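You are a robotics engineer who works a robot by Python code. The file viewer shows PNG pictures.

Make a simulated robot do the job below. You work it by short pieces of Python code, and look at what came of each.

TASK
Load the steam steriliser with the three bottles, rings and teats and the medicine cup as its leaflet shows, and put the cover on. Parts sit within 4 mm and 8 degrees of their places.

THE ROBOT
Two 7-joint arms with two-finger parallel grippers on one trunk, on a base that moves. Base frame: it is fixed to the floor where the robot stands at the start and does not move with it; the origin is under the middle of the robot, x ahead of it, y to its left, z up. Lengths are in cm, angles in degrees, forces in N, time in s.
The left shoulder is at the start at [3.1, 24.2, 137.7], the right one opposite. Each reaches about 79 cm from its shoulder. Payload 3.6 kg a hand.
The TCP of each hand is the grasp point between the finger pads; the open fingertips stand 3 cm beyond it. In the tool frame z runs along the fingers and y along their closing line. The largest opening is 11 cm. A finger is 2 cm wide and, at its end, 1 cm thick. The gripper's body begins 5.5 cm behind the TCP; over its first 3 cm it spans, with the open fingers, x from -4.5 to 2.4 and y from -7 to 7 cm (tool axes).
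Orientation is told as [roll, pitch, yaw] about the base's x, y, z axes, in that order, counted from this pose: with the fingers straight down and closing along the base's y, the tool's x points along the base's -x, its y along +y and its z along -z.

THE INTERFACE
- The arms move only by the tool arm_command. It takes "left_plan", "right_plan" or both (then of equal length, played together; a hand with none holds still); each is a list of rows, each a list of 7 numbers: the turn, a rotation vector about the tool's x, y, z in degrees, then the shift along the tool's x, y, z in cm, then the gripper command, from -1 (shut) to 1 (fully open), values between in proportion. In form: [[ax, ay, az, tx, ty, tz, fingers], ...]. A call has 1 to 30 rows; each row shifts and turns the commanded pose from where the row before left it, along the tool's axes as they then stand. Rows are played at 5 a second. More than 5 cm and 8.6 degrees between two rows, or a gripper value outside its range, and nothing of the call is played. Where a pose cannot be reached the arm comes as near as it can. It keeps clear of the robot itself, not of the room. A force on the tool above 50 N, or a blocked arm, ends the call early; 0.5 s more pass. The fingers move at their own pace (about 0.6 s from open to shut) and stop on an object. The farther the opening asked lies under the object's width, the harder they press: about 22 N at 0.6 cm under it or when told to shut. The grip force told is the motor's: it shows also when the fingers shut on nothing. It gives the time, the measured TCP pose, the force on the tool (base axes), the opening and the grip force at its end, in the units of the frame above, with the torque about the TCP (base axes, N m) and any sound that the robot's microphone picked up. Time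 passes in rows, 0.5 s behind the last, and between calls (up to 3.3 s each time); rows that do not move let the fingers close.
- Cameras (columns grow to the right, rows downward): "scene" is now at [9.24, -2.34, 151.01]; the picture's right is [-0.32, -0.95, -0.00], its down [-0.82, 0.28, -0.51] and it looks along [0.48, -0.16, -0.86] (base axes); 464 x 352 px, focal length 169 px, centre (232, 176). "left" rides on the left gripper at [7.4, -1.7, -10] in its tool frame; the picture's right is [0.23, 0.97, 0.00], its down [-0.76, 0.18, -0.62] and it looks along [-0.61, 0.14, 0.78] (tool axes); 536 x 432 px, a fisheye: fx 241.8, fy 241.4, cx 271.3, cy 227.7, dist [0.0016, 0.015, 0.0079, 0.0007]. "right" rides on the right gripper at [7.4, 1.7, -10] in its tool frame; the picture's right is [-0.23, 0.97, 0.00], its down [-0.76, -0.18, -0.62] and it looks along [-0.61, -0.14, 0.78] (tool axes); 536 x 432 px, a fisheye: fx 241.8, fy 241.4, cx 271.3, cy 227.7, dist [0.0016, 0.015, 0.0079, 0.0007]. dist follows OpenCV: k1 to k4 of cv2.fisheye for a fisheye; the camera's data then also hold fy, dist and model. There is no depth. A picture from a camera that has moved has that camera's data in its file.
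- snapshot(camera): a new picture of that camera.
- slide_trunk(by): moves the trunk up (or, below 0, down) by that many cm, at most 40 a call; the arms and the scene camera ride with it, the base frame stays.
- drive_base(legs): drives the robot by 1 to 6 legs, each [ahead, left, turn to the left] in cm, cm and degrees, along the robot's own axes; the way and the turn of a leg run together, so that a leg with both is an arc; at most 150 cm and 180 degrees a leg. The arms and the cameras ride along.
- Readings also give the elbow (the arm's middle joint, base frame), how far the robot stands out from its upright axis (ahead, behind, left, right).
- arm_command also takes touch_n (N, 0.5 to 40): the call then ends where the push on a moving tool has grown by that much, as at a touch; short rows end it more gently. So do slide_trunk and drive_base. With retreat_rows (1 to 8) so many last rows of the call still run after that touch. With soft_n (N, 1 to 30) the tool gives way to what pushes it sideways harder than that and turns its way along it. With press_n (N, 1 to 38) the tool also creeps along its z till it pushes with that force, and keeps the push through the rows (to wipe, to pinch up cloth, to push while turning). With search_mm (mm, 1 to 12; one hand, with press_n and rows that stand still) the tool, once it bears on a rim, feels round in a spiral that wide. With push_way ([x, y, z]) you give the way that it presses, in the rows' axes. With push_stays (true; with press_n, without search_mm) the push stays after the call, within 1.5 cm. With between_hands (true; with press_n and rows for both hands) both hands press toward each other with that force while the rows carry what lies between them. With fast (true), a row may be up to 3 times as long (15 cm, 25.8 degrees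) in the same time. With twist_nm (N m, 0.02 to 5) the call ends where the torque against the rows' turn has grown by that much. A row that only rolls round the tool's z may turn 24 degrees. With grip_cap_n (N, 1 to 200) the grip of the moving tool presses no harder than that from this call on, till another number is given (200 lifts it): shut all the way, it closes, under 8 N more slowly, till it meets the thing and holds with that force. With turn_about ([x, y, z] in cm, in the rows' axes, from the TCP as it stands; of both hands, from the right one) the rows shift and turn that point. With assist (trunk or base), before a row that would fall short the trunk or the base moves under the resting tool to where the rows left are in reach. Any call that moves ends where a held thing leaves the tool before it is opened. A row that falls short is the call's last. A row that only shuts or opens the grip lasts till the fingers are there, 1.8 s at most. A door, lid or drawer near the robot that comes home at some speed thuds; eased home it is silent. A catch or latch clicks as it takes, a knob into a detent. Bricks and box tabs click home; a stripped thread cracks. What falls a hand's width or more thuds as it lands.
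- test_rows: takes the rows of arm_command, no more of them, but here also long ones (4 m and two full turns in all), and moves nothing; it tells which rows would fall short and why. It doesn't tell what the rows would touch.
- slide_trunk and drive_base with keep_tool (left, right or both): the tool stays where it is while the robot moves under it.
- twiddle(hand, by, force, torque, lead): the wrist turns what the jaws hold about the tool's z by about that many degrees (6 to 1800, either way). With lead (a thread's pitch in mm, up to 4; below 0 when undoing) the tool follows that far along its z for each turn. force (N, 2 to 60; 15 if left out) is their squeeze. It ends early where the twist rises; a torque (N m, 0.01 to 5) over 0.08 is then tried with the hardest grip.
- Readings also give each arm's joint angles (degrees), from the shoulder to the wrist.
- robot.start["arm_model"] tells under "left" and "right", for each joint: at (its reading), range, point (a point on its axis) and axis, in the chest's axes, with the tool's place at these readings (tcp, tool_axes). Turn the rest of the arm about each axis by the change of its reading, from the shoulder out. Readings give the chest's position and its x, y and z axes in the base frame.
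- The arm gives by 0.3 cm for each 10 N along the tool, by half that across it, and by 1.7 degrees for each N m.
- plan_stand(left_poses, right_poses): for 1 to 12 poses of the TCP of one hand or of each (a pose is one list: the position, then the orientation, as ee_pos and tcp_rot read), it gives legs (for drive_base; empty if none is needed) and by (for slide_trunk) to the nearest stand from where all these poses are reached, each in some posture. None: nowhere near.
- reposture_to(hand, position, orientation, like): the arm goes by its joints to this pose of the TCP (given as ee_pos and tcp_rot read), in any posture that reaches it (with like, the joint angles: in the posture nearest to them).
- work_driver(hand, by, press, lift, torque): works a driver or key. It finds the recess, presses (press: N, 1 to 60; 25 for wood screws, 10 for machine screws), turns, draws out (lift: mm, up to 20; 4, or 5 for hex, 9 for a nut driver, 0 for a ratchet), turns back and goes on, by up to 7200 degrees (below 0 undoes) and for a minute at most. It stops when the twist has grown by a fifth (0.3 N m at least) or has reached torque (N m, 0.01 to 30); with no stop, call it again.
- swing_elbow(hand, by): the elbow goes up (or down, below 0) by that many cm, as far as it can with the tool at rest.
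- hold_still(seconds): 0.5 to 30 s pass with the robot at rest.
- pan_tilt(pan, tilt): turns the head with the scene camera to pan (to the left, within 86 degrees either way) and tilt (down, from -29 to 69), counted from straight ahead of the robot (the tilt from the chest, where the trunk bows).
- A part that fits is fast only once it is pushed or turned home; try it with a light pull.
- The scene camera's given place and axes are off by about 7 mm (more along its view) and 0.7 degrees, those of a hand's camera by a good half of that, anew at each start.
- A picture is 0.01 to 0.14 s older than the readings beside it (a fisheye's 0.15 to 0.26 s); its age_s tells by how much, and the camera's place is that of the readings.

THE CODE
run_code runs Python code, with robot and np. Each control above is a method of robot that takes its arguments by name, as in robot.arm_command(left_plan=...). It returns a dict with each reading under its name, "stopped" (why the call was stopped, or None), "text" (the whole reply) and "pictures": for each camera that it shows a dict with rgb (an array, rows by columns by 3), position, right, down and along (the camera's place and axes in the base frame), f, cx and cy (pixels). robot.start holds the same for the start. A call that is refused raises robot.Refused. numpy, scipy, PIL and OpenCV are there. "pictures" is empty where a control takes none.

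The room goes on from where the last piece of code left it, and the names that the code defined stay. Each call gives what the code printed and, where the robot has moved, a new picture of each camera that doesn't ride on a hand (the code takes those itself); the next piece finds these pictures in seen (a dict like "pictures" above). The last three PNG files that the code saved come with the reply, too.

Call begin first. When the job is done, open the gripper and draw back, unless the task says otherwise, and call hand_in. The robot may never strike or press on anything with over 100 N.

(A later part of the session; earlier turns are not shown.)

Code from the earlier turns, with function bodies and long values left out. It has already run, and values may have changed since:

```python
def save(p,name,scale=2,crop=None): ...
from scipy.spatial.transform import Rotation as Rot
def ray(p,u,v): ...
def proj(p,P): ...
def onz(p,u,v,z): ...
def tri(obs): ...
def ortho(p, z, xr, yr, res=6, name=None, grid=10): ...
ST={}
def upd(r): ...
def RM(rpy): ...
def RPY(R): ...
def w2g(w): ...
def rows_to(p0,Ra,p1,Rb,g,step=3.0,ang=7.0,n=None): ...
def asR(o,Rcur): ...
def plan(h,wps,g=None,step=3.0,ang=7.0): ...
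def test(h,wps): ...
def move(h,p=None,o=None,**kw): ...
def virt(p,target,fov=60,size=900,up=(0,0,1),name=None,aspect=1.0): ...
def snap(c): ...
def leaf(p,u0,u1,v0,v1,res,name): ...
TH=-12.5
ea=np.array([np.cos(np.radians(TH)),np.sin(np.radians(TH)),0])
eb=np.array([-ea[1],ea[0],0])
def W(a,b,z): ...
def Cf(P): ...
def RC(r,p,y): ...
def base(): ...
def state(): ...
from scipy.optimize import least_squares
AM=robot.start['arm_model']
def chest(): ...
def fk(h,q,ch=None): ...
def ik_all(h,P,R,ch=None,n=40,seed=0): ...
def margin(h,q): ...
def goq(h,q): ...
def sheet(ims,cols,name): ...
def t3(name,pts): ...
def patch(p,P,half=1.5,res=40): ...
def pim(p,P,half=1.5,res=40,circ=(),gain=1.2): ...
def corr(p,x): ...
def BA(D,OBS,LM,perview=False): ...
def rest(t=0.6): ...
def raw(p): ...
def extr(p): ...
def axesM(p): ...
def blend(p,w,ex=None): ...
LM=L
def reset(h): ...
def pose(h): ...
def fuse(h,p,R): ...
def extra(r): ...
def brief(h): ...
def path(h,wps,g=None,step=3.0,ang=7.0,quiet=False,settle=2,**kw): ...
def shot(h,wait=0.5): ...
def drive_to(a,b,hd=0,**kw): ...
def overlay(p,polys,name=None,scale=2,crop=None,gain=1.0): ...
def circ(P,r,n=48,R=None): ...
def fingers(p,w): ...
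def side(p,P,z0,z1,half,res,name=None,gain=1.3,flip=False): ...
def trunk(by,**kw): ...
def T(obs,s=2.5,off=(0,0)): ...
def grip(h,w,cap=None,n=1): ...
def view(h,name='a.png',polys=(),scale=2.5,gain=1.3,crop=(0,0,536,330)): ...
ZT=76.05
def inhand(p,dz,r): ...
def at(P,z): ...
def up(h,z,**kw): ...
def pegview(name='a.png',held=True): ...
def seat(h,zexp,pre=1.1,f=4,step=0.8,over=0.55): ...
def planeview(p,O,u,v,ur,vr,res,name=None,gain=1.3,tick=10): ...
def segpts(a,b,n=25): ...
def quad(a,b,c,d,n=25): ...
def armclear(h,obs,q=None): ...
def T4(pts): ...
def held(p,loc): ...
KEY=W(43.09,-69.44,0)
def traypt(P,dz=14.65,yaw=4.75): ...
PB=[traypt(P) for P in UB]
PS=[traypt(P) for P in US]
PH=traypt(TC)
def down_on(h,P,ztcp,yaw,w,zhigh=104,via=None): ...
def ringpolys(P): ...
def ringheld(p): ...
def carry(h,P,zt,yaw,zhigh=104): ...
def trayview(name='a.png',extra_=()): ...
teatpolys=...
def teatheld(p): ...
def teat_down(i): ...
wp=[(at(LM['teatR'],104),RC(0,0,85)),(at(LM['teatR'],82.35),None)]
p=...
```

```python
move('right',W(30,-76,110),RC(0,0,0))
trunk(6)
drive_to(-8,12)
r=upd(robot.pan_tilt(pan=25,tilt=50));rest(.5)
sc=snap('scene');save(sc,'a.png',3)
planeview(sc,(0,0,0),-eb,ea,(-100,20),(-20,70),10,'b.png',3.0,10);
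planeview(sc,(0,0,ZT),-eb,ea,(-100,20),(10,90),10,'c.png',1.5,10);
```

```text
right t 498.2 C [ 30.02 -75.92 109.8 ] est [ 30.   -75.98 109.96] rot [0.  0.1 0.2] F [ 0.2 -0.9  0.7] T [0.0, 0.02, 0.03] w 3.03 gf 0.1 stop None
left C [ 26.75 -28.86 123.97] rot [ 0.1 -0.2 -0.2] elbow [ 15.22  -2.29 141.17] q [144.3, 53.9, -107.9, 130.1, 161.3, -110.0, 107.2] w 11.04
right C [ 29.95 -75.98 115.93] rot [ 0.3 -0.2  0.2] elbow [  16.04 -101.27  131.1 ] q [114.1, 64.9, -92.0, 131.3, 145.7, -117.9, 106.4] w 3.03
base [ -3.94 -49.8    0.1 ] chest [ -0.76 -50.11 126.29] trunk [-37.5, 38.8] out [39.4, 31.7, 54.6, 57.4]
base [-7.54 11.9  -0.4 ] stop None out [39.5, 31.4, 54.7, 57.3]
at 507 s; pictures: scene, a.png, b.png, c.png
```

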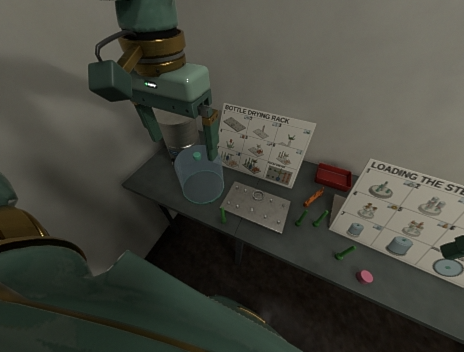

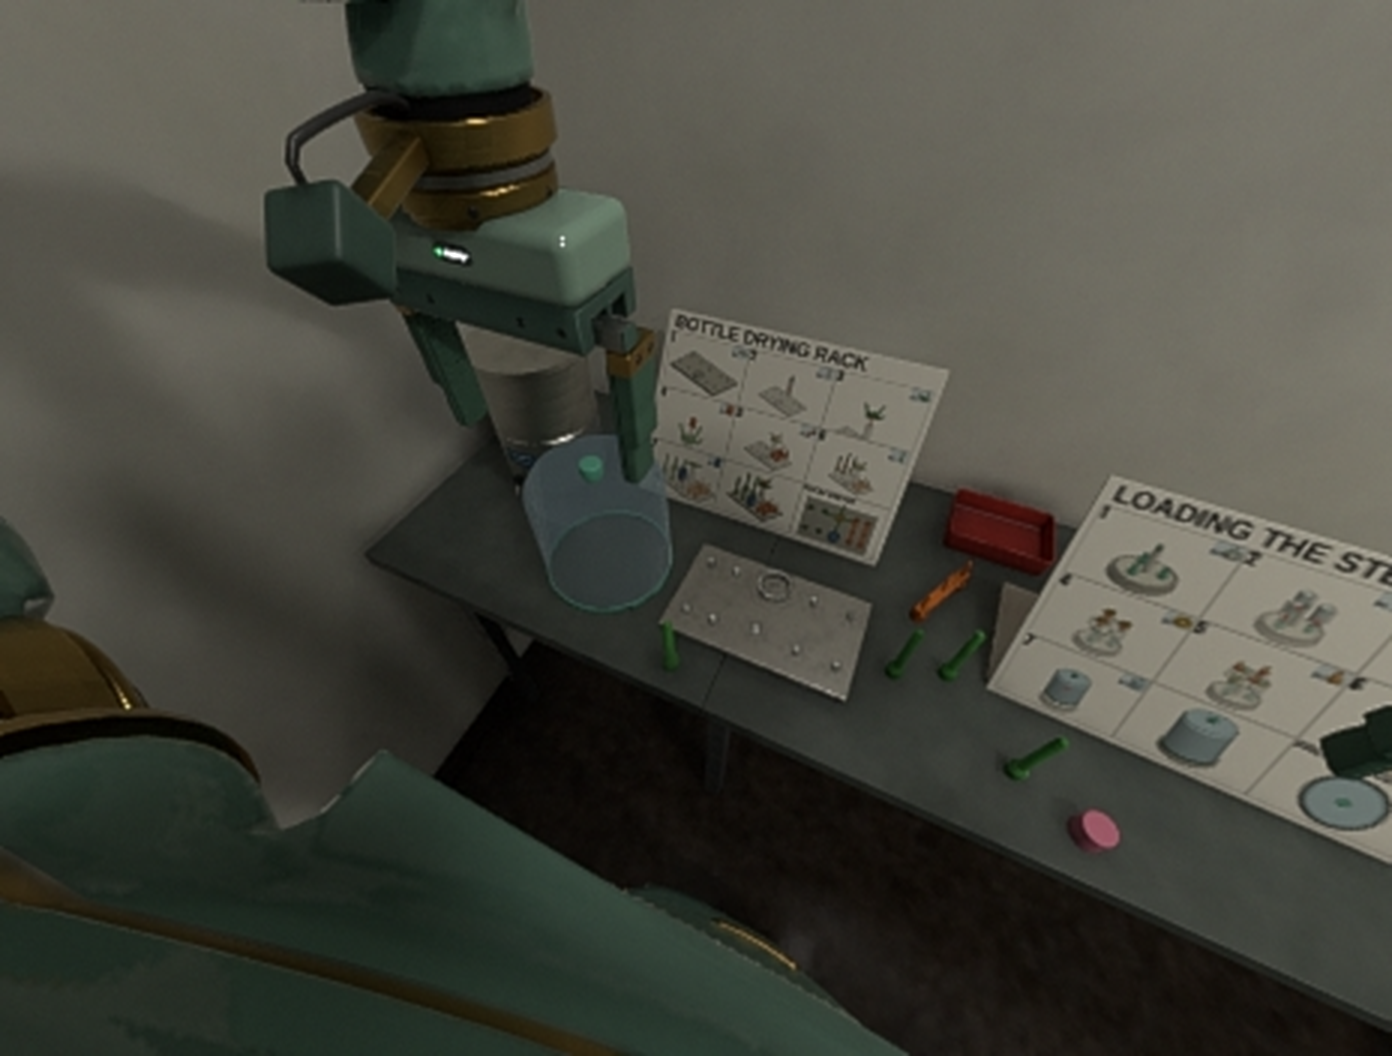

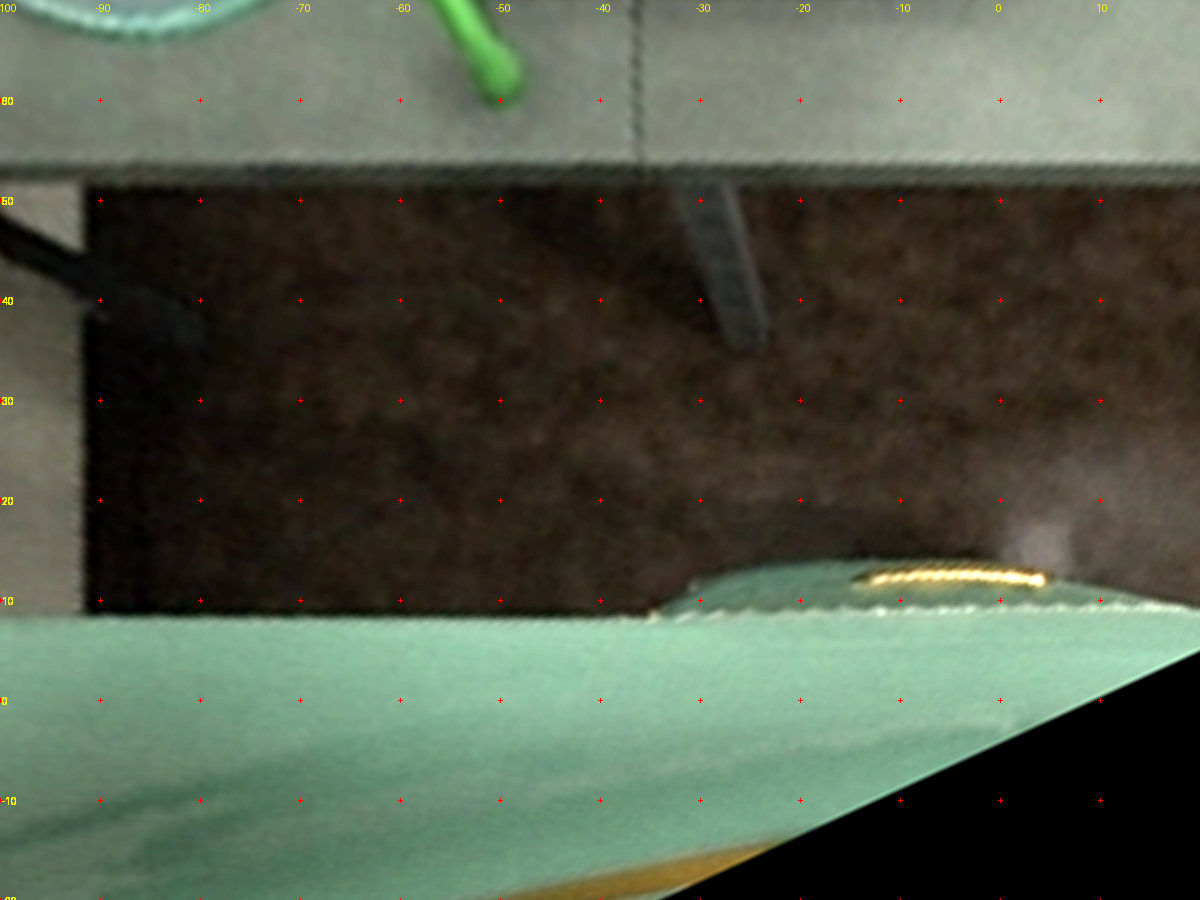

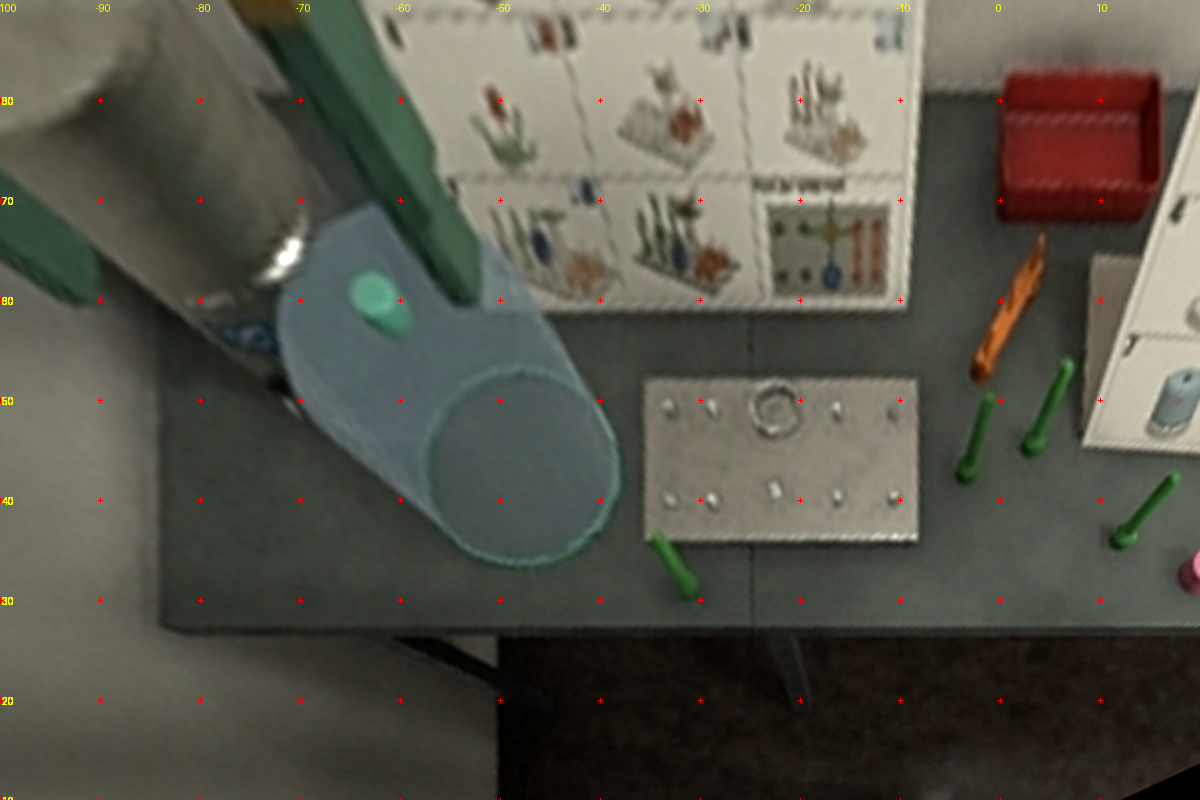

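```python
r=upd(robot.pan_tilt(pan=86,tilt=35));rest(.5)
sc=snap('scene');save(sc,'a.png',2.5)
drive_to(-7.5,12,80)
r=upd(robot.pan_tilt(pan=75,tilt=35));rest(.5)
sc=snap('scene');save(sc,'b.png',2.5);state()
planeview(sc,(0,0,0),-eb,ea,(-110,90),(-200,10),5,'c.png',2.0,20);
```

```text
base [-7.55 11.58 80.6 ] stop None out [39.4, 32.2, 54.6, 57.4]
left C [-23.47  45.47 123.88] rot [ 0.2 -0.2 80.4] elbow [-51.62  38.71 140.97] q [144.4, 53.9, -107.9, 130.2, 161.3, -110.0, 107.3] w 11.04
right C [ 23.43  40.98 116.03] rot [ 0.2 -0.1 80.7] elbow [ 46.16  23.15 131.17] q [114.1, 64.9, -92.0, 131.3, 145.7, -117.9, 106.4] w 3.03
base [-7.55 11.58 80.5 ] chest [ -7.17  14.95 126.08] trunk [-37.6, 38.7] out [39.4, 32.2, 54.6, 57.4]
at 515 s; pictures: scene, a.png, b.png, c.png
```

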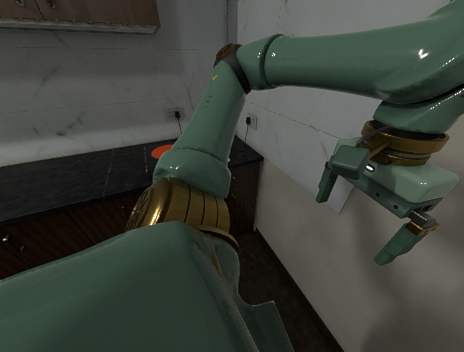

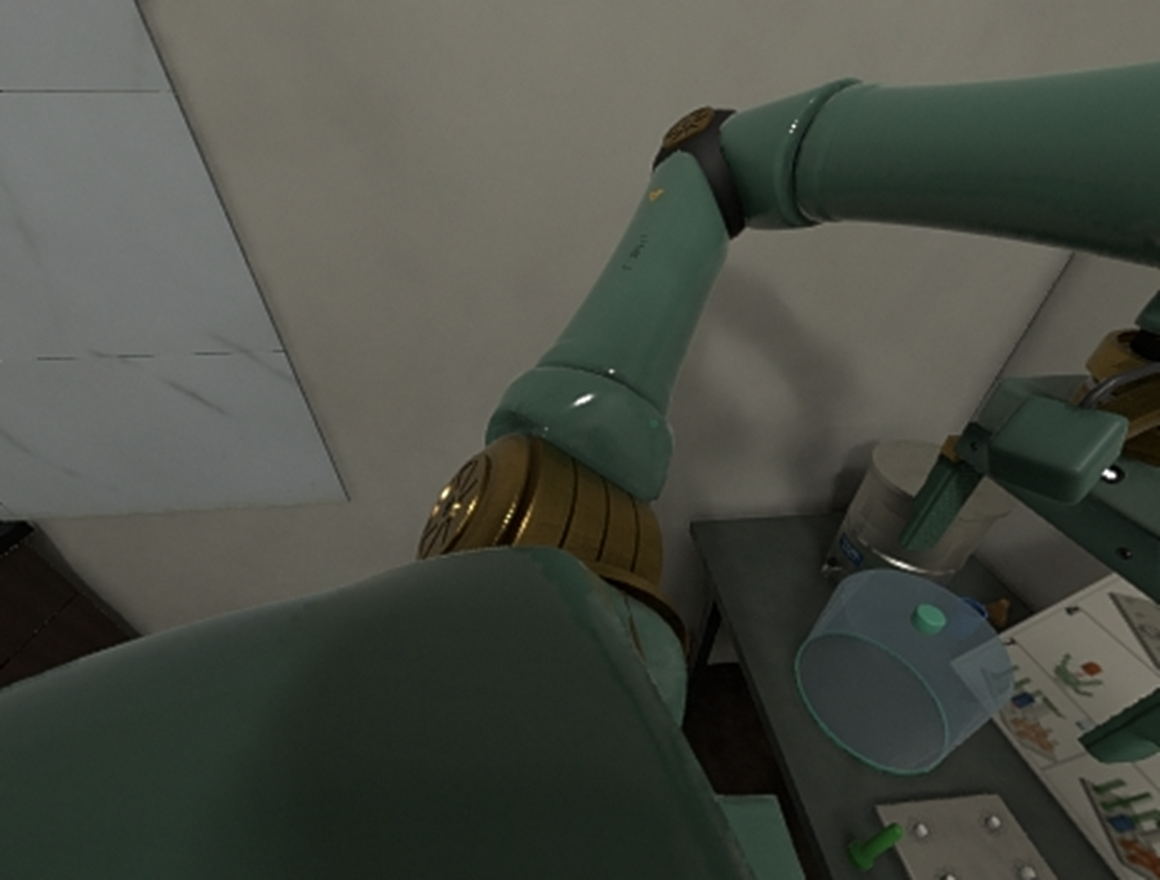

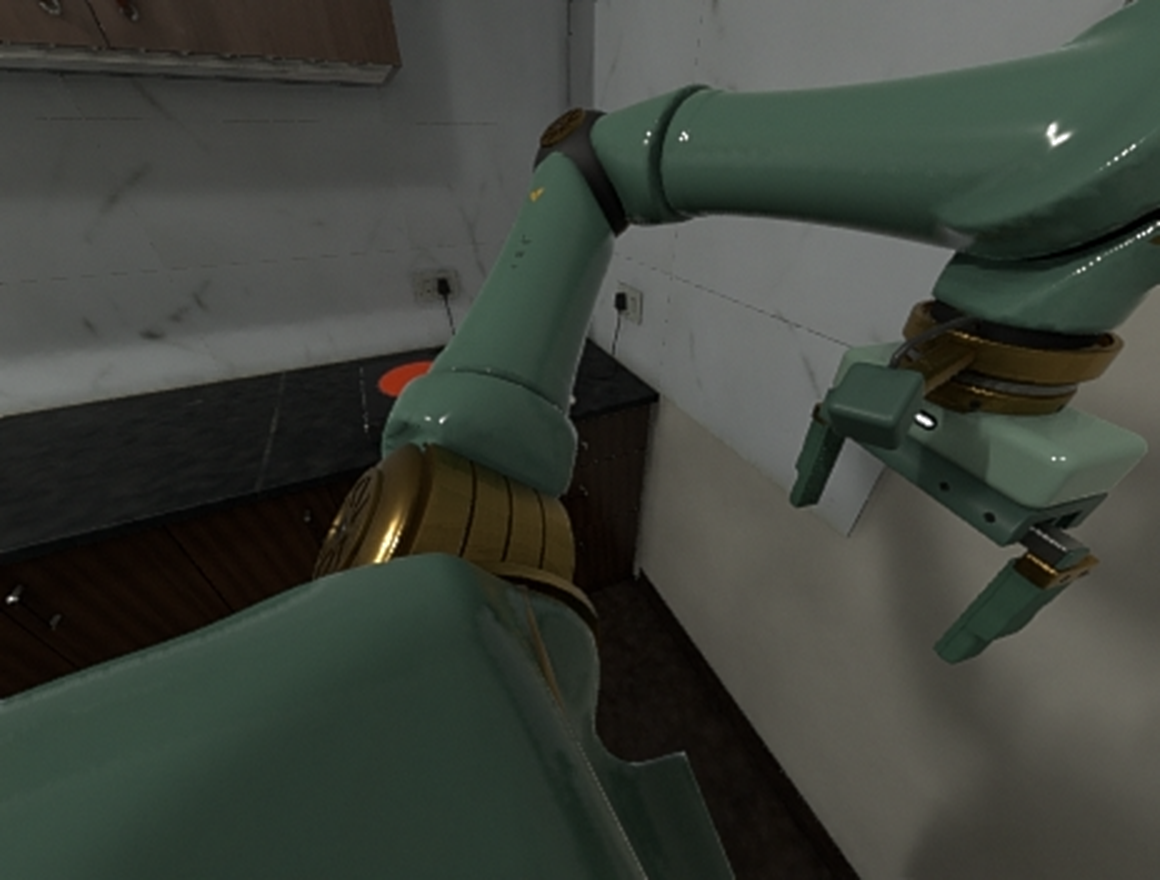

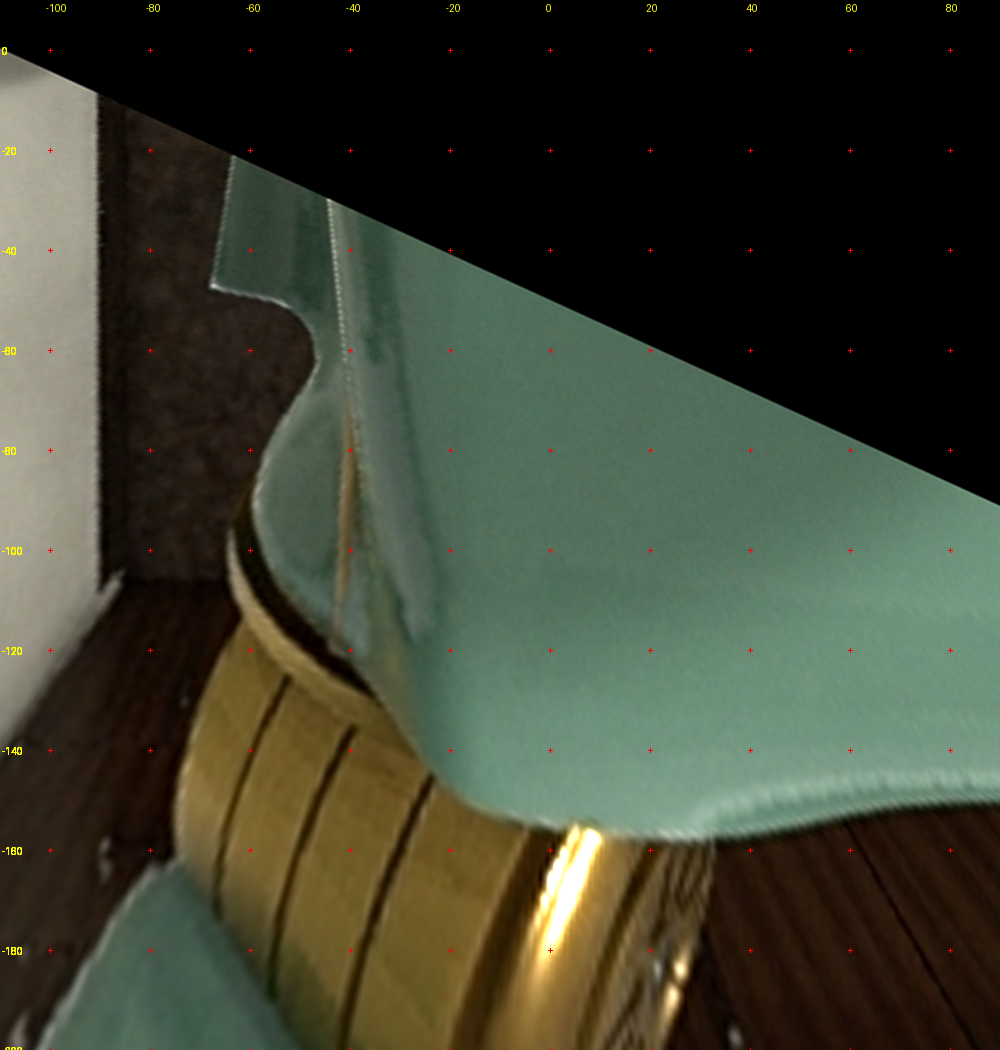

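```python
wl=[(W(-42,42,118),RC(0,0,110)),(W(-57,28,114),RC(0,0,140))]
wr=[(W(38,34,116),RC(0,0,40)),(W(47,22,116),RC(0,0,0))]
if 'every row' in test('left',wl)['text']: path('left',wl)
if 'every row' in test('right',wr)['text']: path('right',wr)
state()
```

```text
>> left hand would fall short: row 6, 7, 8, 9, 10, 11, 12, 13, 14, 15, 16, 17 (row 6: joint 1, 5 at its end (1 is at the shoulder); short by 1.1 cm and 2.0 degrees; another posture of the arm reaches the last pose; with assist the robot looks for a place from which the rows are in reach)
   >> every row is in reach
right t 517.9 C [ 47.22  22.12 115.89] est [ 47.11  22.06 115.94] rot [0.3 0.1 0. ] F [-1.  -0.1  0.1] T [0.0, 0.04, -0.01] w 3.03 gf 0.0 stop None
left C [-23.45  45.49 123.87] rot [ 0.2 -0.2 80.4] elbow [-51.34  38.72 140.86] q [144.1, 54.0, -107.6, 130.2, 161.4, -110.2, 107.5] w 11.04
right C [ 47.22  22.12 115.89] rot [0.3 0.1 0. ] elbow [ 42.37  -5.7  126.96] q [95.1, 121.2, -71.6, 125.3, 149.5, -132.2, 134.5] w 3.03
base [-7.55 11.58 80.5 ] chest [ -7.04  14.96 126.12] trunk [-37.6, 38.7] out [36.1, 32.2, 54.6, 59.5]
at 518 s; pictures: scene
```

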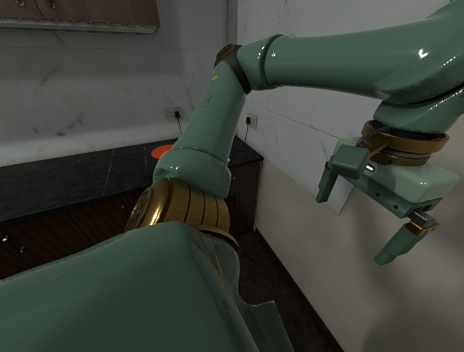

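```python
wl=[(W(-28,44,104),RC(0,0,90)),(W(-42,38,98),RC(0,0,115)),(W(-54,26,96),RC(0,0,140))]
if 'every row' in test('left',wl)['text']: path('left',wl)
state()
```

```text
>> left hand would fall short: row 7, 8, 10, 11, 12, 13, 14, 16, 18, 19, 20, 22 (row 7: joint 4 at its end (1 is at the shoulder); short by 2.3 cm and 1.0 degrees; another posture of the arm reaches the last pose; with assist the robot looks for a place from which the rows are in reach)
left C [-23.45  45.49 123.87] rot [ 0.2 -0.2 80.4] elbow [-51.34  38.72 140.86] q [144.1, 54.0, -107.6, 130.2, 161.4, -110.2, 107.5] w 11.04
right C [ 47.22  22.12 115.89] rot [0.3 0.1 0. ] elbow [ 42.37  -5.7  126.96] q [95.1, 121.2, -71.6, 125.3, 149.5, -132.2, 134.5] w 3.03
base [-7.55 11.58 80.5 ] chest [ -7.04  14.96 126.12] trunk [-37.6, 38.7] out [36.1, 32.2, 54.6, 59.5]
at 518 s; pictures: scene
```

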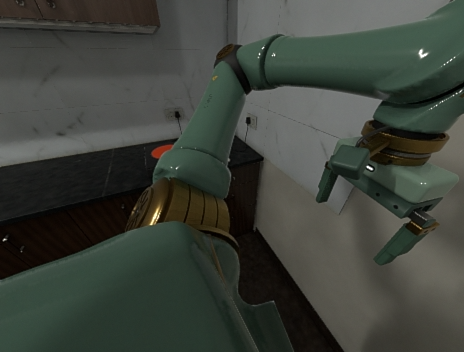

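```python
wl=[(W(-26,53,110),RC(0,0,85)),(W(-36,49,90),RC(0,0,100)),(W(-51,28,82),RC(0,0,130))]
if 'every row' in test('left',wl)['text']: path('left',wl)
state()
```

```text
>> every row is in reach
left t 523.4 C [-50.93  27.84  81.77] est [-50.97  27.92  81.88] rot [ -0.1   0.  130.3] F [-0.2 -0.1 -1.3] T [0.02, 0.01, -0.04] w 11.04 gf 0.1 stop None
left C [-50.93  27.84  81.77] rot [ -0.1   0.  130.3] elbow [-61.74  22.54 127.02] q [54.9, 99.8, -127.6, 123.9, 34.9, -34.7, 119.6] w 11.04
right C [ 47.23  22.07 115.92] rot [0.3 0.1 0.1] elbow [ 42.21  -5.55 127.39] q [95.5, 121.3, -72.8, 125.6, 148.3, -131.4, 134.0] w 3.03
base [-7.55 11.58 80.5 ] chest [ -7.14  14.82 126.65] trunk [-37.6, 38.7] out [25.1, 32.2, 62.0, 59.5]
at 523 s; pictures: scene
```

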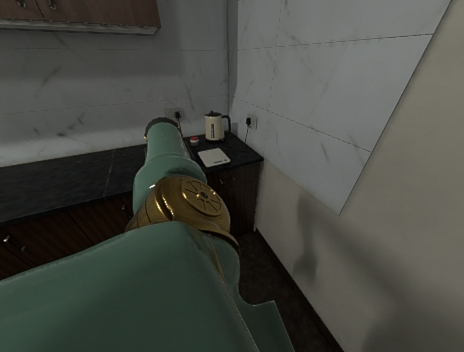

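```python
drive_to(-7.5,46,80.5)
drive_to(6,47,80.5)
r=upd(robot.pan_tilt(pan=-70,tilt=35));state()
G=[]
for (a,b,z,r_,p_,y_) in [(70,56,112,0,0,0),(72,55,112,0,0,-60),(68,60,113,0,0,50)]:
    wp=[(W(a,b,z),RC(r_,p_,y_))]
    if 'every row' not in test('right',wp)['text']: continue
    path('right',wp,g=w2g(6));G.append(shot('right'));print(ST['right_joint angles'],Cf(ST['right_elbow']))
for i,p in enumerate(G): overlay(p,[],'abc'[i]+'.png',2.5,(0,0,536,320),1.5)
```

```text
base [-7.32 46.32 80.6 ] stop None out [25.1, 28.1, 62.0, 59.5]
base [ 5.58 46.57 80.5 ] stop None out [25.1, 30.4, 62.0, 59.5]
left C [-37.38  62.81  81.71] rot [ -0.1  -0.1 130.2] elbow [-48.56  57.39 127.26] q [55.0, 99.7, -127.7, 123.9, 34.9, -34.8, 119.6] w 11.04
right C [ 60.55  57.01 115.93] rot [ 0.2  0.1 -0.1] elbow [ 55.79  29.64 127.41] q [95.5, 121.3, -72.8, 125.6, 148.4, -131.4, 134.0] w 3.03
base [ 5.57 46.58 80.5 ] chest [  6.19  49.86 126.63] trunk [-38.0, 38.3] out [25.1, 30.4, 62.0, 59.5]
   >> every row is in reach
right t 533.9 C [ 70.08  55.99 112.  ] est [ 70.04  55.99 112.  ] rot [ 0.1  0.2 -0.1] F [1.1 0.3 0.7] T [-0.02, -0.02, 0.0] w 6.02 gf 0.0 stop None
[103.9, 118.4, -85.7, 106.1, 135.6, -128.7, 114.1] [ 57.13  31.08 124.38]
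   >> every row is in reach
right t 536.7 C [ 71.96  55.2  112.06] est [ 71.99  55.07 112.02] rot [  0.2  -0.1 -59.7] F [ 0.6 -0.1 -0.5] T [0.01, 0.0, 0.02] w 6.02 gf 0.0 stop None
[89.8, 118.8, -79.9, 101.7, 132.6, -117.0, 162.7] [ 56.8   30.38 128.24]
   >> every row is in reach
right t 540.9 C [ 68.08  60.09 112.98] est [ 68.02  60.02 113.  ] rot [ 0.1  0.  50.2] F [-0.6 -0.1 -0.5] T [0.0, 0.01, 0.05] w 6.02 gf 0.0 stop None
[107.1, 112.7, -85.8, 108.1, 140.2, -134.1, 75.6] [ 58.49  33.78 124.16]
at 541 s; pictures: scene, a.png, b.png, c.png
```

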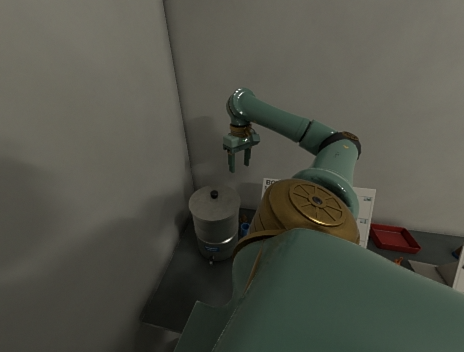

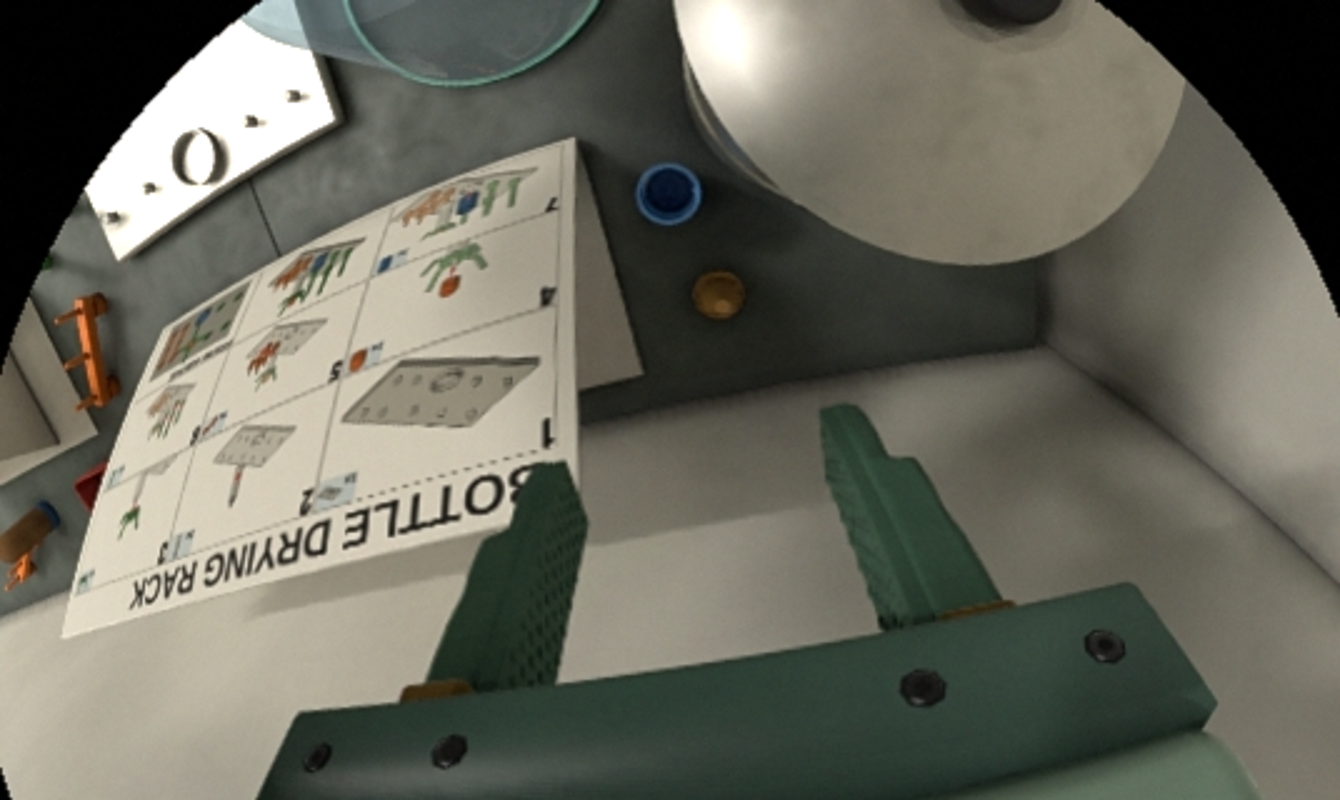

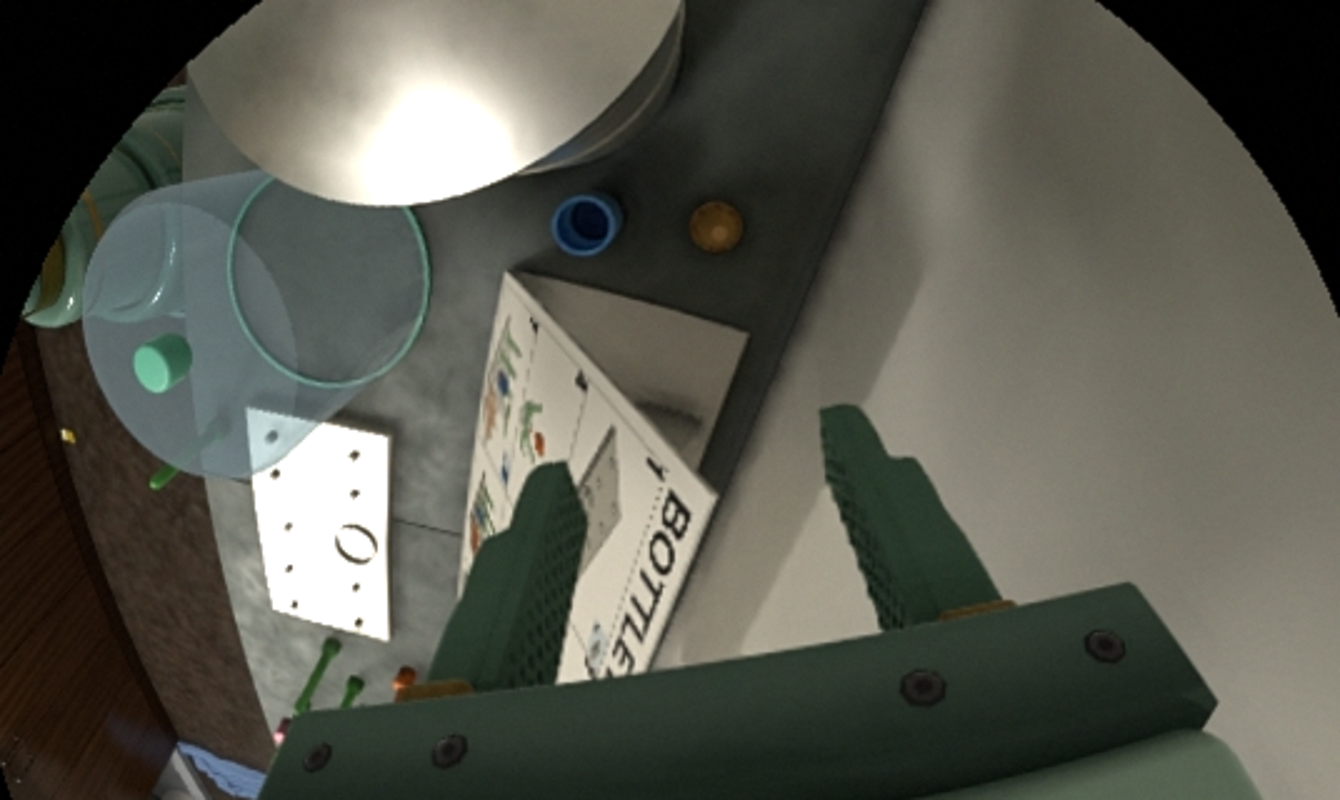

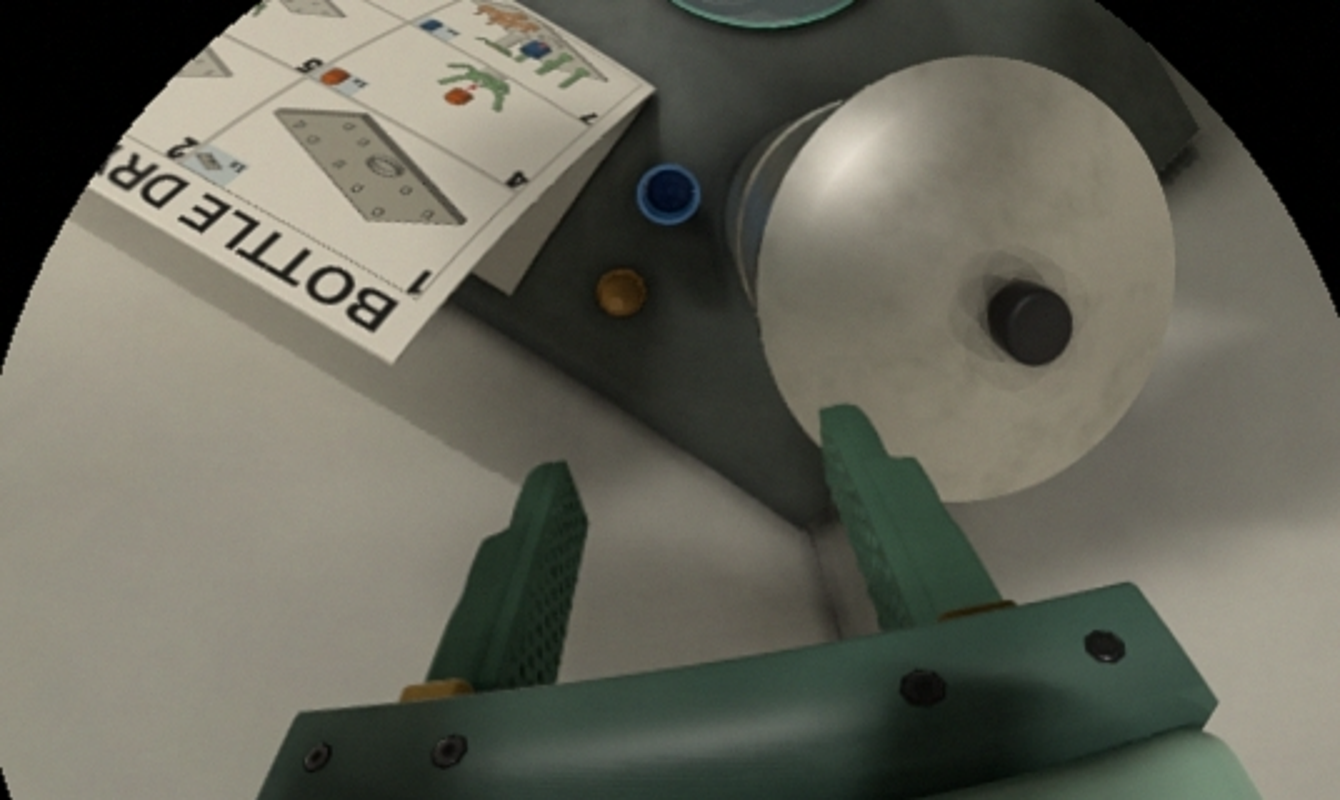

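```python
L2T=T([(G[1],718,497),(G[2],393,363)])
L2B=T([(G[0],575,138),(G[1],510,271),(G[2],656,89)])
L2F=T([(G[0],642,374),(G[1],749,333),(G[2],512,294)])
BC=T([(G[0],668,194),(G[1],583,226),(G[2],668,195)])
for p,u,v in[(G[0],718,295),(G[1],716,227),(G[2],621,292)]: print('teat',Cf(onz(p,(u+.5)/2.5-.5,(v+.5)/2.5-.5,76.3)))
def fitcirc(obs,x0,s=2.5):
    def f(x): return [np.linalg.norm((onz(p,(u+.5)/s-.5,(v+.5)/s-.5,x[2])-x[:3])[:2])-x[3] for p,u,v in obs]
    r=least_squares(f,x0);print(Cf(r.x[:3]),r.x[3],np.round(r.fun,2));return r.x
ur=fitcirc([(G[0],u,v) for u,v in[(674,5),(712,128),(850,235),(965,265),(1100,226),(1184,85)]]+[(G[1],u,v) for u,v in[(188,75),(270,178),(390,206),(520,173),(640,78)]]+[(G[2],u,v) for u,v in[(757,290),(800,150),(975,55),(1120,115),(1175,265),(1120,425),(960,501)]],np.r_[W(58.6,67.4,102),9.5])
for p,u,v in[(G[0],600,425),(G[0],1040,345),(G[1],930,3),(G[1],800,305),(G[2],600,400),(G[2],810,527)]: print('wall',Cf(onz(p,u/2.5,v/2.5,ZT)))
T3=W(73.1,56.7,76.3)
sheet([pim(p,T3,3.5,60,(1.9,),2.0) for p in G],3,'a.png')
```

```text
[ 74.47  50.56 102.17] [0.06, 0.06]
[59.12 50.43 74.91] [0.05, 0.09, 0.12]
[78.61 50.56 75.28] [0.14, 0.06, 0.08]
[64.77 56.07 81.73] [0.03, 0.05, 0.03]
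teat [73.34 57.73 76.3 ]
teat [73.36 57.95 76.3 ]
teat [73.3  57.77 76.3 ]
[ 58.68  67.45 101.32] 9.331932091037066 [-0.1   0.26 -0.05 -0.04  0.05 -0.05 -0.03  0.05 -0.03  0.05  0.09 -0.09
 -0.06 -0.06  0.05 -0.06  0.16 -0.14]
wall [82.05 46.02 76.05]
wall [81.5  84.71 76.05]
wall [82.07 79.89 76.05]
wall [81.46 54.25 76.05]
wall [82.01 61.72 76.05]
wall [80.77 84.73 76.05]
at 541 s; pictures: a.png
```

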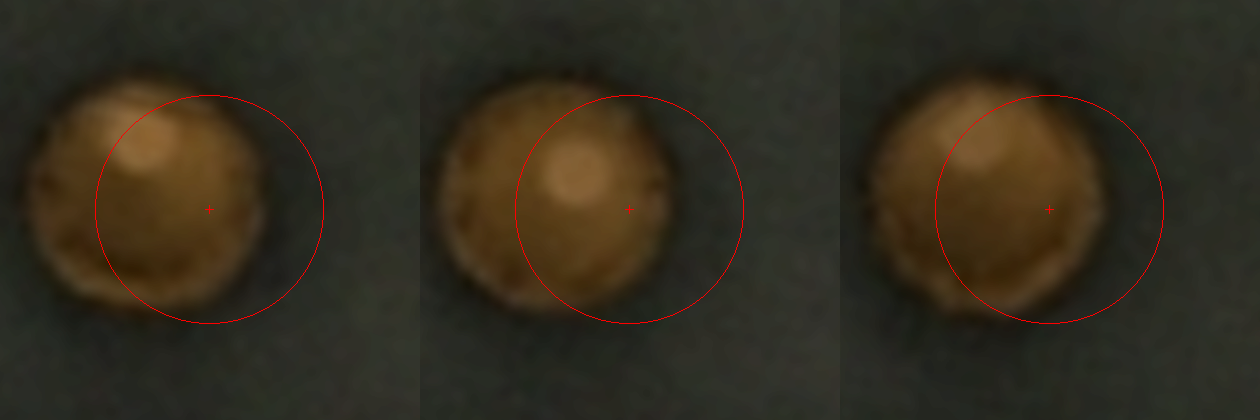

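```python
T3=W(73.35,57.82,76.3)
LEAF2=quad(W(74.6,50.6,102.6),W(74.3,8.4,102.6),W(59.3,8.3,76),W(59.3,50.5,76),50)
from scipy.spatial import cKDTree
KD2=cKDTree(LEAF2)
def cyl(P,c,r,ztop):
    d=np.hypot(*(P[:,:2]-c[:2]).T)-r;h=P[:,2]-ztop
    return np.where((d>0)&(h>0),np.hypot(d,h),np.maximum(d,h))
def envd(P):
    C=Cf(P)
    return dict(leaf=KD2.query(P)[0],urn=np.minimum(cyl(P,W(58.7,67.45,0),9.55,102),cyl(P,W(58.7,67.45,0),1.5,105)),wall=np.minimum(81.5-C[:,0],84-C[:,1]),cup=cyl(P,W(64.8,56.1,0),2.3,82.6),cover=cyl(P,W(43.8,47,0),10,98))
def box(x,y,z,n=6): return np.array([[a,b,c] for a in np.linspace(*x,n) for b in np.linspace(*y,n) for c in np.linspace(*z,n)])
HB={'body':(box((-2.4,2.4),(-5.9,5.9),(-9.8,-5.5),8),0),'back':(box((-4.5,-2.4),(-3.5,3.5),(-10,-6)),0),'cam':(np.array([[8.5,2.0,-10.6]]),2.5),'strut':(segpts(np.array([3,.7,-12.5]),np.array([8,1.8,-12])),1.5),'fing':(box((-1.1,1.1),(-3.4,3.4),(-5.5,3)),0)}
def clear(q,ch=None,h='right',verbose=False):
    p,R,pts=fk(h,q,ch);out={}
    parts={k:(p+v@R.T,r_) for k,(v,r_) in HB.items()}
    parts.update(upper=(segpts(pts[1],pts[3]),5.5),elbow=(segpts(pts[3],pts[4]),4.8),fore=(segpts(pts[4],pts[5]),3.3),wrist=(pts[5][None],4.6),flange=(segpts(pts[5],p-9.8*R[:,2]),3.4))
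    for k,(P,r_) in parts.items():
        for e,d in envd(P).items(): out[k+'-'+e]=float(d.min()-r_)
    return sorted([(round(v,1),k) for k,v in out.items()])[:4]
def ik_near(h,P,R,q0,q3=None,ch=None,ez_=None):
    rg=np.array(AM[h]['range'])
    def f(q):
        p,Rr,pts=fk(h,q,ch);return np.r_[p-P,20*Rot.from_matrix(R.T@Rr).as_rotvec(),(q[2]-q3)*.05 if q3 is not None else 0,1e-3*(q-q0)]
    s=least_squares(f,np.clip(q0,rg[:,0]+1.1,rg[:,1]-1.1),bounds=(rg[:,0]+1,rg[:,1]-1),x_scale=30)
    return s.x,np.linalg.norm(s.fun[:6])
q0=np.array([90,100,-100,70,90,-60,150.])
for yaw in(-60,-70,-80,-90):
    for q3 in(-60,-80,-100,-120,-140):
        q,e=ik_near('right',at(T3,82.35),RC(0,0,yaw),q0,q3)
        print(yaw,np.round(q),round(e,2),Cf(fk('right',q)[2][3]),clear(q))
```

```text
-60 [  9.  91. -60.  77. 121. -42. 128.] 0.0 [ 61.36  44.42 124.04] [(0.1, 'cam-urn'), (1.3, 'strut-urn'), (1.8, 'body-wall'), (2.4, 'body-leaf')]
-60 [ 29.  91. -80.  77. 120. -42. 128.] 0.0 [ 61.33  44.26 123.93] [(0.1, 'cam-urn'), (1.3, 'strut-urn'), (1.8, 'body-wall'), (2.4, 'body-leaf')]
-60 [  50.   91. -100.   77.  120.  -43.  129.] 0.0 [ 61.31  44.13 123.84] [(0.1, 'cam-urn'), (1.3, 'strut-urn'), (1.8, 'body-wall'), (2.4, 'body-leaf')]
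-60 [  70.   91. -120.   77.  119.  -43.  129.] 0.0 [ 61.28  43.97 123.73] [(0.1, 'cam-urn'), (1.3, 'strut-urn'), (1.8, 'body-wall'), (2.4, 'body-leaf')]
-60 [  91.   92. -140.   77.  118.  -44.  129.] 0.0 [ 61.24  43.73 123.55] [(0.1, 'cam-urn'), (1.3, 'strut-urn'), (1.8, 'body-wall'), (2.4, 'body-leaf')]
-70 [  9.  91. -60.  77. 121. -42. 138.] 0.0 [ 61.36  44.42 124.04] [(1.6, 'cam-urn'), (1.8, 'body-wall'), (2.6, 'strut-urn'), (2.6, 'wrist-leaf')]
-70 [ 29.  91. -80.  77. 120. -42. 138.] 0.0 [ 61.33  44.26 123.93] [(1.6, 'cam-urn'), (1.8, 'body-wall'), (2.6, 'strut-urn'), (2.6, 'wrist-leaf')]
-70 [  50.   91. -100.   77.  120.  -43.  139.] 0.0 [ 61.31  44.13 123.84] [(1.6, 'cam-urn'), (1.8, 'body-wall'), (2.6, 'strut-urn'), (2.6, 'wrist-leaf')]
-70 [  70.   91. -120.   77.  119.  -43.  139.] 0.0 [ 61.28  43.97 123.73] [(1.6, 'cam-urn'), (1.8, 'body-wall'), (2.6, 'strut-urn'), (2.6, 'wrist-leaf')]
-70 [  91.   92. -140.   77.  118.  -44.  139.] 0.0 [ 61.24  43.74 123.55] [(1.6, 'cam-urn'), (1.8, 'body-wall'), (2.6, 'strut-urn'), (2.6, 'wrist-leaf')]
-80 [  9.  91. -60.  77. 121. -42. 148.] 0.0 [ 61.36  44.42 124.04] [(1.9, 'body-wall'), (2.3, 'body-urn'), (2.6, 'wrist-leaf'), (2.8, 'back-leaf')]
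-80 [ 29.  91. -80.  77. 120. -42. 148.] 0.0 [ 61.33  44.26 123.93] [(1.9, 'body-wall'), (2.3, 'body-urn'), (2.6, 'wrist-leaf'), (2.8, 'back-leaf')]
-80 [  50.   91. -100.   77.  120.  -43.  149.] 0.0 [ 61.31  44.13 123.84] [(1.9, 'body-wall'), (2.3, 'body-urn'), (2.6, 'wrist-leaf'), (2.8, 'back-leaf')]
-80 [  70.   91. -120.   77.  119.  -43.  149.] 0.0 [ 61.28  43.97 123.73] [(1.9, 'body-wall'), (2.3, 'body-urn'), (2.6, 'wrist-leaf'), (2.8, 'back-leaf')]
-80 [  91.   92. -140.   77.  118.  -44.  149.] 0.0 [ 61.24  43.74 123.55] [(1.9, 'body-wall'), (2.3, 'body-urn'), (2.6, 'wrist-leaf'), (2.7, 'fore-leaf')]
-90 [  9.  91. -60.  77. 121. -42. 158.] 0.0 [ 61.36  44.42 124.04] [(1.8, 'body-urn'), (2.2, 'body-wall'), (2.6, 'wrist-leaf'), (2.9, 'back-leaf')]
-90 [ 29.  91. -80.  77. 120. -42. 158.] 0.0 [ 61.33  44.26 123.93] [(1.8, 'body-urn'), (2.2, 'body-wall'), (2.6, 'wrist-leaf'), (2.8, 'fore-leaf')]
-90 [  50.   91. -100.   77.  120.  -43.  159.] 0.0 [ 61.31  44.13 123.84] [(1.8, 'body-urn'), (2.2, 'body-wall'), (2.6, 'wrist-leaf'), (2.8, 'fore-leaf')]
-90 [  70.   91. -120.   77.  119.  -43.  159.] 0.0 [ 61.28  43.98 123.73] [(1.8, 'body-urn'), (2.2, 'body-wall'), (2.6, 'wrist-leaf'), (2.8, 'fore-leaf')]
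-90 [  91.   92. -140.   77.  118.  -44.  159.] 0.0 [ 61.24  43.74 123.55] [(1.8, 'body-urn'), (2.2, 'body-wall'), (2.6, 'wrist-leaf'), (2.7, 'fore-leaf')]
at 541 s; pictures: none, as the robot has not moved
```

```python
cp,cR=chest();pitch_now=np.degrees(np.arcsin(-cR[2,0]));print(pitch_now)
def chest_at(a,b,hd,z):
    t=(137.7-z)/(137.7-126.6);off=1.06+t*(3.35-1.06);pt=1.78+t*(pitch_now-1.78)
    Rz=Rot.from_euler('z',TH+hd,degrees=True).as_matrix()
    return W(a,b,z)+Rz@[off,0,0],Rz@Rot.from_euler('y',pt,degrees=True).as_matrix()
for (a,b,hd,z) in[(8,50,62,126.6),(9,50,62,132),(9,51,62,137)]:
    ch=chest_at(a,b,hd,z);print('stand',a,b,hd,z)
    q=np.array([60,70,-70,70,90,-70,150.])
    for q3 in(-70,-85,-100,-115,-130,-145):
        q,e=ik_near('right',at(T3,82.35),RC(0,0,-78),q,q3,ch)
        print(np.round(q),round(e,2),Cf(fk('right',q,ch)[2][3]),clear(q,ch))
```

```text
5.157854192266593
stand 8 50 62 126.6
[ 43.  72. -70.  77. 100. -67. 163.] 0.0 [ 61.13  37.05 117.39] [(1.3, 'fore-leaf'), (1.9, 'body-wall'), (2.4, 'body-urn'), (2.6, 'wrist-leaf')]
[ 54.  73. -85.  77. 102. -63. 162.] 0.0 [ 61.65  37.81 118.7 ] [(1.5, 'fore-leaf'), (1.9, 'body-wall'), (2.4, 'body-urn'), (2.6, 'wrist-leaf')]
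[  65.   73. -100.   77.  105.  -58.  161.] 0.0 [ 62.09  38.68 119.93] [(1.7, 'fore-leaf'), (1.9, 'body-wall'), (2.4, 'body-urn'), (2.6, 'wrist-leaf')]
[  76.   72. -115.   77.  108.  -54.  159.] 0.0 [ 62.47  39.73 121.16] [(1.9, 'body-wall'), (1.9, 'fore-leaf'), (2.4, 'body-urn'), (2.6, 'wrist-leaf')]
[  86.   69. -130.   77.  113.  -49.  157.] 0.0 [ 62.8   41.07 122.48] [(1.9, 'body-wall'), (2.2, 'fore-leaf'), (2.4, 'body-urn'), (2.6, 'wrist-leaf')]
[  95.   66. -145.   77.  119.  -43.  153.] 0.0 [ 63.03  42.95 123.95] [(1.9, 'body-wall'), (2.4, 'body-urn'), (2.6, 'fore-leaf'), (2.6, 'wrist-leaf')]
stand 9 50 62 132
[ 38.  64. -70.  66.  97. -62. 158.] 0.0 [ 60.64  38.78 119.07] [(1.7, 'fore-leaf'), (1.9, 'body-wall'), (2.4, 'body-urn'), (2.6, 'wrist-leaf')]
[ 47.  64. -85.  66. 102. -57. 157.] 0.0 [ 61.36  39.76 120.54] [(1.9, 'body-wall'), (1.9, 'fore-leaf'), (2.4, 'body-urn'), (2.6, 'wrist-leaf')]
[  57.   64. -100.   66.  106.  -52.  156.] 0.0 [ 61.93  40.91 121.89] [(1.9, 'body-wall'), (2.2, 'fore-leaf'), (2.4, 'body-urn'), (2.6, 'wrist-leaf')]
[  66.   63. -115.   66.  112.  -46.  153.] 0.0 [ 62.38  42.3  123.19] [(1.9, 'body-wall'), (2.4, 'body-urn'), (2.4, 'fore-leaf'), (2.6, 'wrist-leaf')]
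[  74.   60. -130.   66.  119.  -40.  150.] 0.0 [ 62.67  44.03 124.46] [(1.9, 'body-wall'), (2.4, 'body-urn'), (2.6, 'wrist-leaf'), (2.8, 'back-leaf')]
[  81.   56. -145.   66.  130.  -34.  143.] 0.0 [ 62.74  46.26 125.68] [(1.9, 'body-wall'), (2.4, 'body-urn'), (2.6, 'wrist-leaf'), (2.8, 'back-leaf')]
stand 9 51 62 137
[ 35.  54. -70.  50.  99. -57. 148.] 0.0 [ 58.44  42.01 120.48] [(1.9, 'body-wall'), (2.4, 'body-urn'), (2.5, 'fore-leaf'), (2.6, 'wrist-leaf')]
[ 42.  55. -85.  50. 106. -52. 146.] 0.0 [ 59.2   42.96 121.78] [(1.9, 'body-wall'), (2.4, 'body-urn'), (2.6, 'fore-leaf'), (2.6, 'wrist-leaf')]
[  50.   55. -100.   50.  114.  -47.  144.] 0.0 [ 59.77  44.13 122.95] [(1.9, 'body-wall'), (2.4, 'body-urn'), (2.6, 'wrist-leaf'), (2.8, 'back-leaf')]
[  56.   54. -115.   50.  124.  -42.  140.] 0.0 [ 60.16  45.54 124.01] [(1.9, 'body-wall'), (2.4, 'body-urn'), (2.6, 'wrist-leaf'), (2.8, 'back-leaf')]
[  63.   51. -130.   50.  136.  -37.  135.] 0.0 [ 60.34  47.22 124.94] [(1.9, 'body-wall'), (2.4, 'body-urn'), (2.6, 'wrist-leaf'), (2.8, 'back-leaf')]
[  68.   48. -145.   50.  152.  -32.  126.] 0.0 [ 60.24  49.2  125.68] [(1.9, 'body-wall'), (2.4, 'body-urn'), (2.6, 'wrist-leaf'), (2.8, 'back-leaf')]
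at 541 s; pictures: none, as the robot has not moved
```

```python
def relbase(f,l,z):
    x,y,h=ST['robot x, y, heading'];h=np.radians(h)
    return np.array([x+f*np.cos(h)-l*np.sin(h),y+f*np.sin(h)+l*np.cos(h),z])
def torel(P):
    x,y,h=ST['robot x, y, heading'];h=np.radians(h);d=np.array(P)-[x,y,0]
    return np.array([d[0]*np.cos(h)+d[1]*np.sin(h),-d[0]*np.sin(h)+d[1]*np.cos(h),d[2]])
move('right',W(62,50,114),RC(0,0,0))
wl=[(relbase(0,44,68),RC(0,0,130)),(relbase(-6,42,58),RC(0,0,130))]
if 'every row' in test('left',wl)['text']: path('left',wl)
state();print(torel(ST['left_elbow']),torel(ST['left_ee_pos']))
```

```text
right t 543.6 C [ 62.05  50.   113.84] est [ 62.01  50.   113.97] rot [ 0.3  0.3 -0.1] F [-1.1 -0.2  0.9] T [-0.03, -0.03, -0.01] w 6.02 gf 0.2 stop None
   >> every row is in reach
left t 546.2 C [-36.86  47.62  58.06] est [-36.85  47.61  58.03] rot [ -0.1  -0.1 130.2] F [-0.4  0.3  0.4] T [0.02, 0.08, 0.0] w 11.04 gf 0.1 stop None
left C [-36.86  47.62  58.06] rot [ -0.1  -0.1 130.2] elbow [-40.93  52.15 105.63] q [-18.8, 51.0, -71.1, 67.4, -30.5, -18.1, 166.4] w 11.04
right C [ 62.04  50.01 113.85] rot [0.2 0.3 0. ] elbow [ 50.41  23.92 127.23] q [93.4, 135.5, -74.5, 125.9, 143.9, -125.4, 116.0] w 6.02
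base [ 5.57 46.58 80.5 ] chest [  6.25  50.1  125.93] trunk [-37.3, 39.0] out [25.0, 30.4, 53.6, 61.0]
[ -2.18  46.78 105.63] [-5.98 42.02 58.06]
at 546 s; pictures: scene
```

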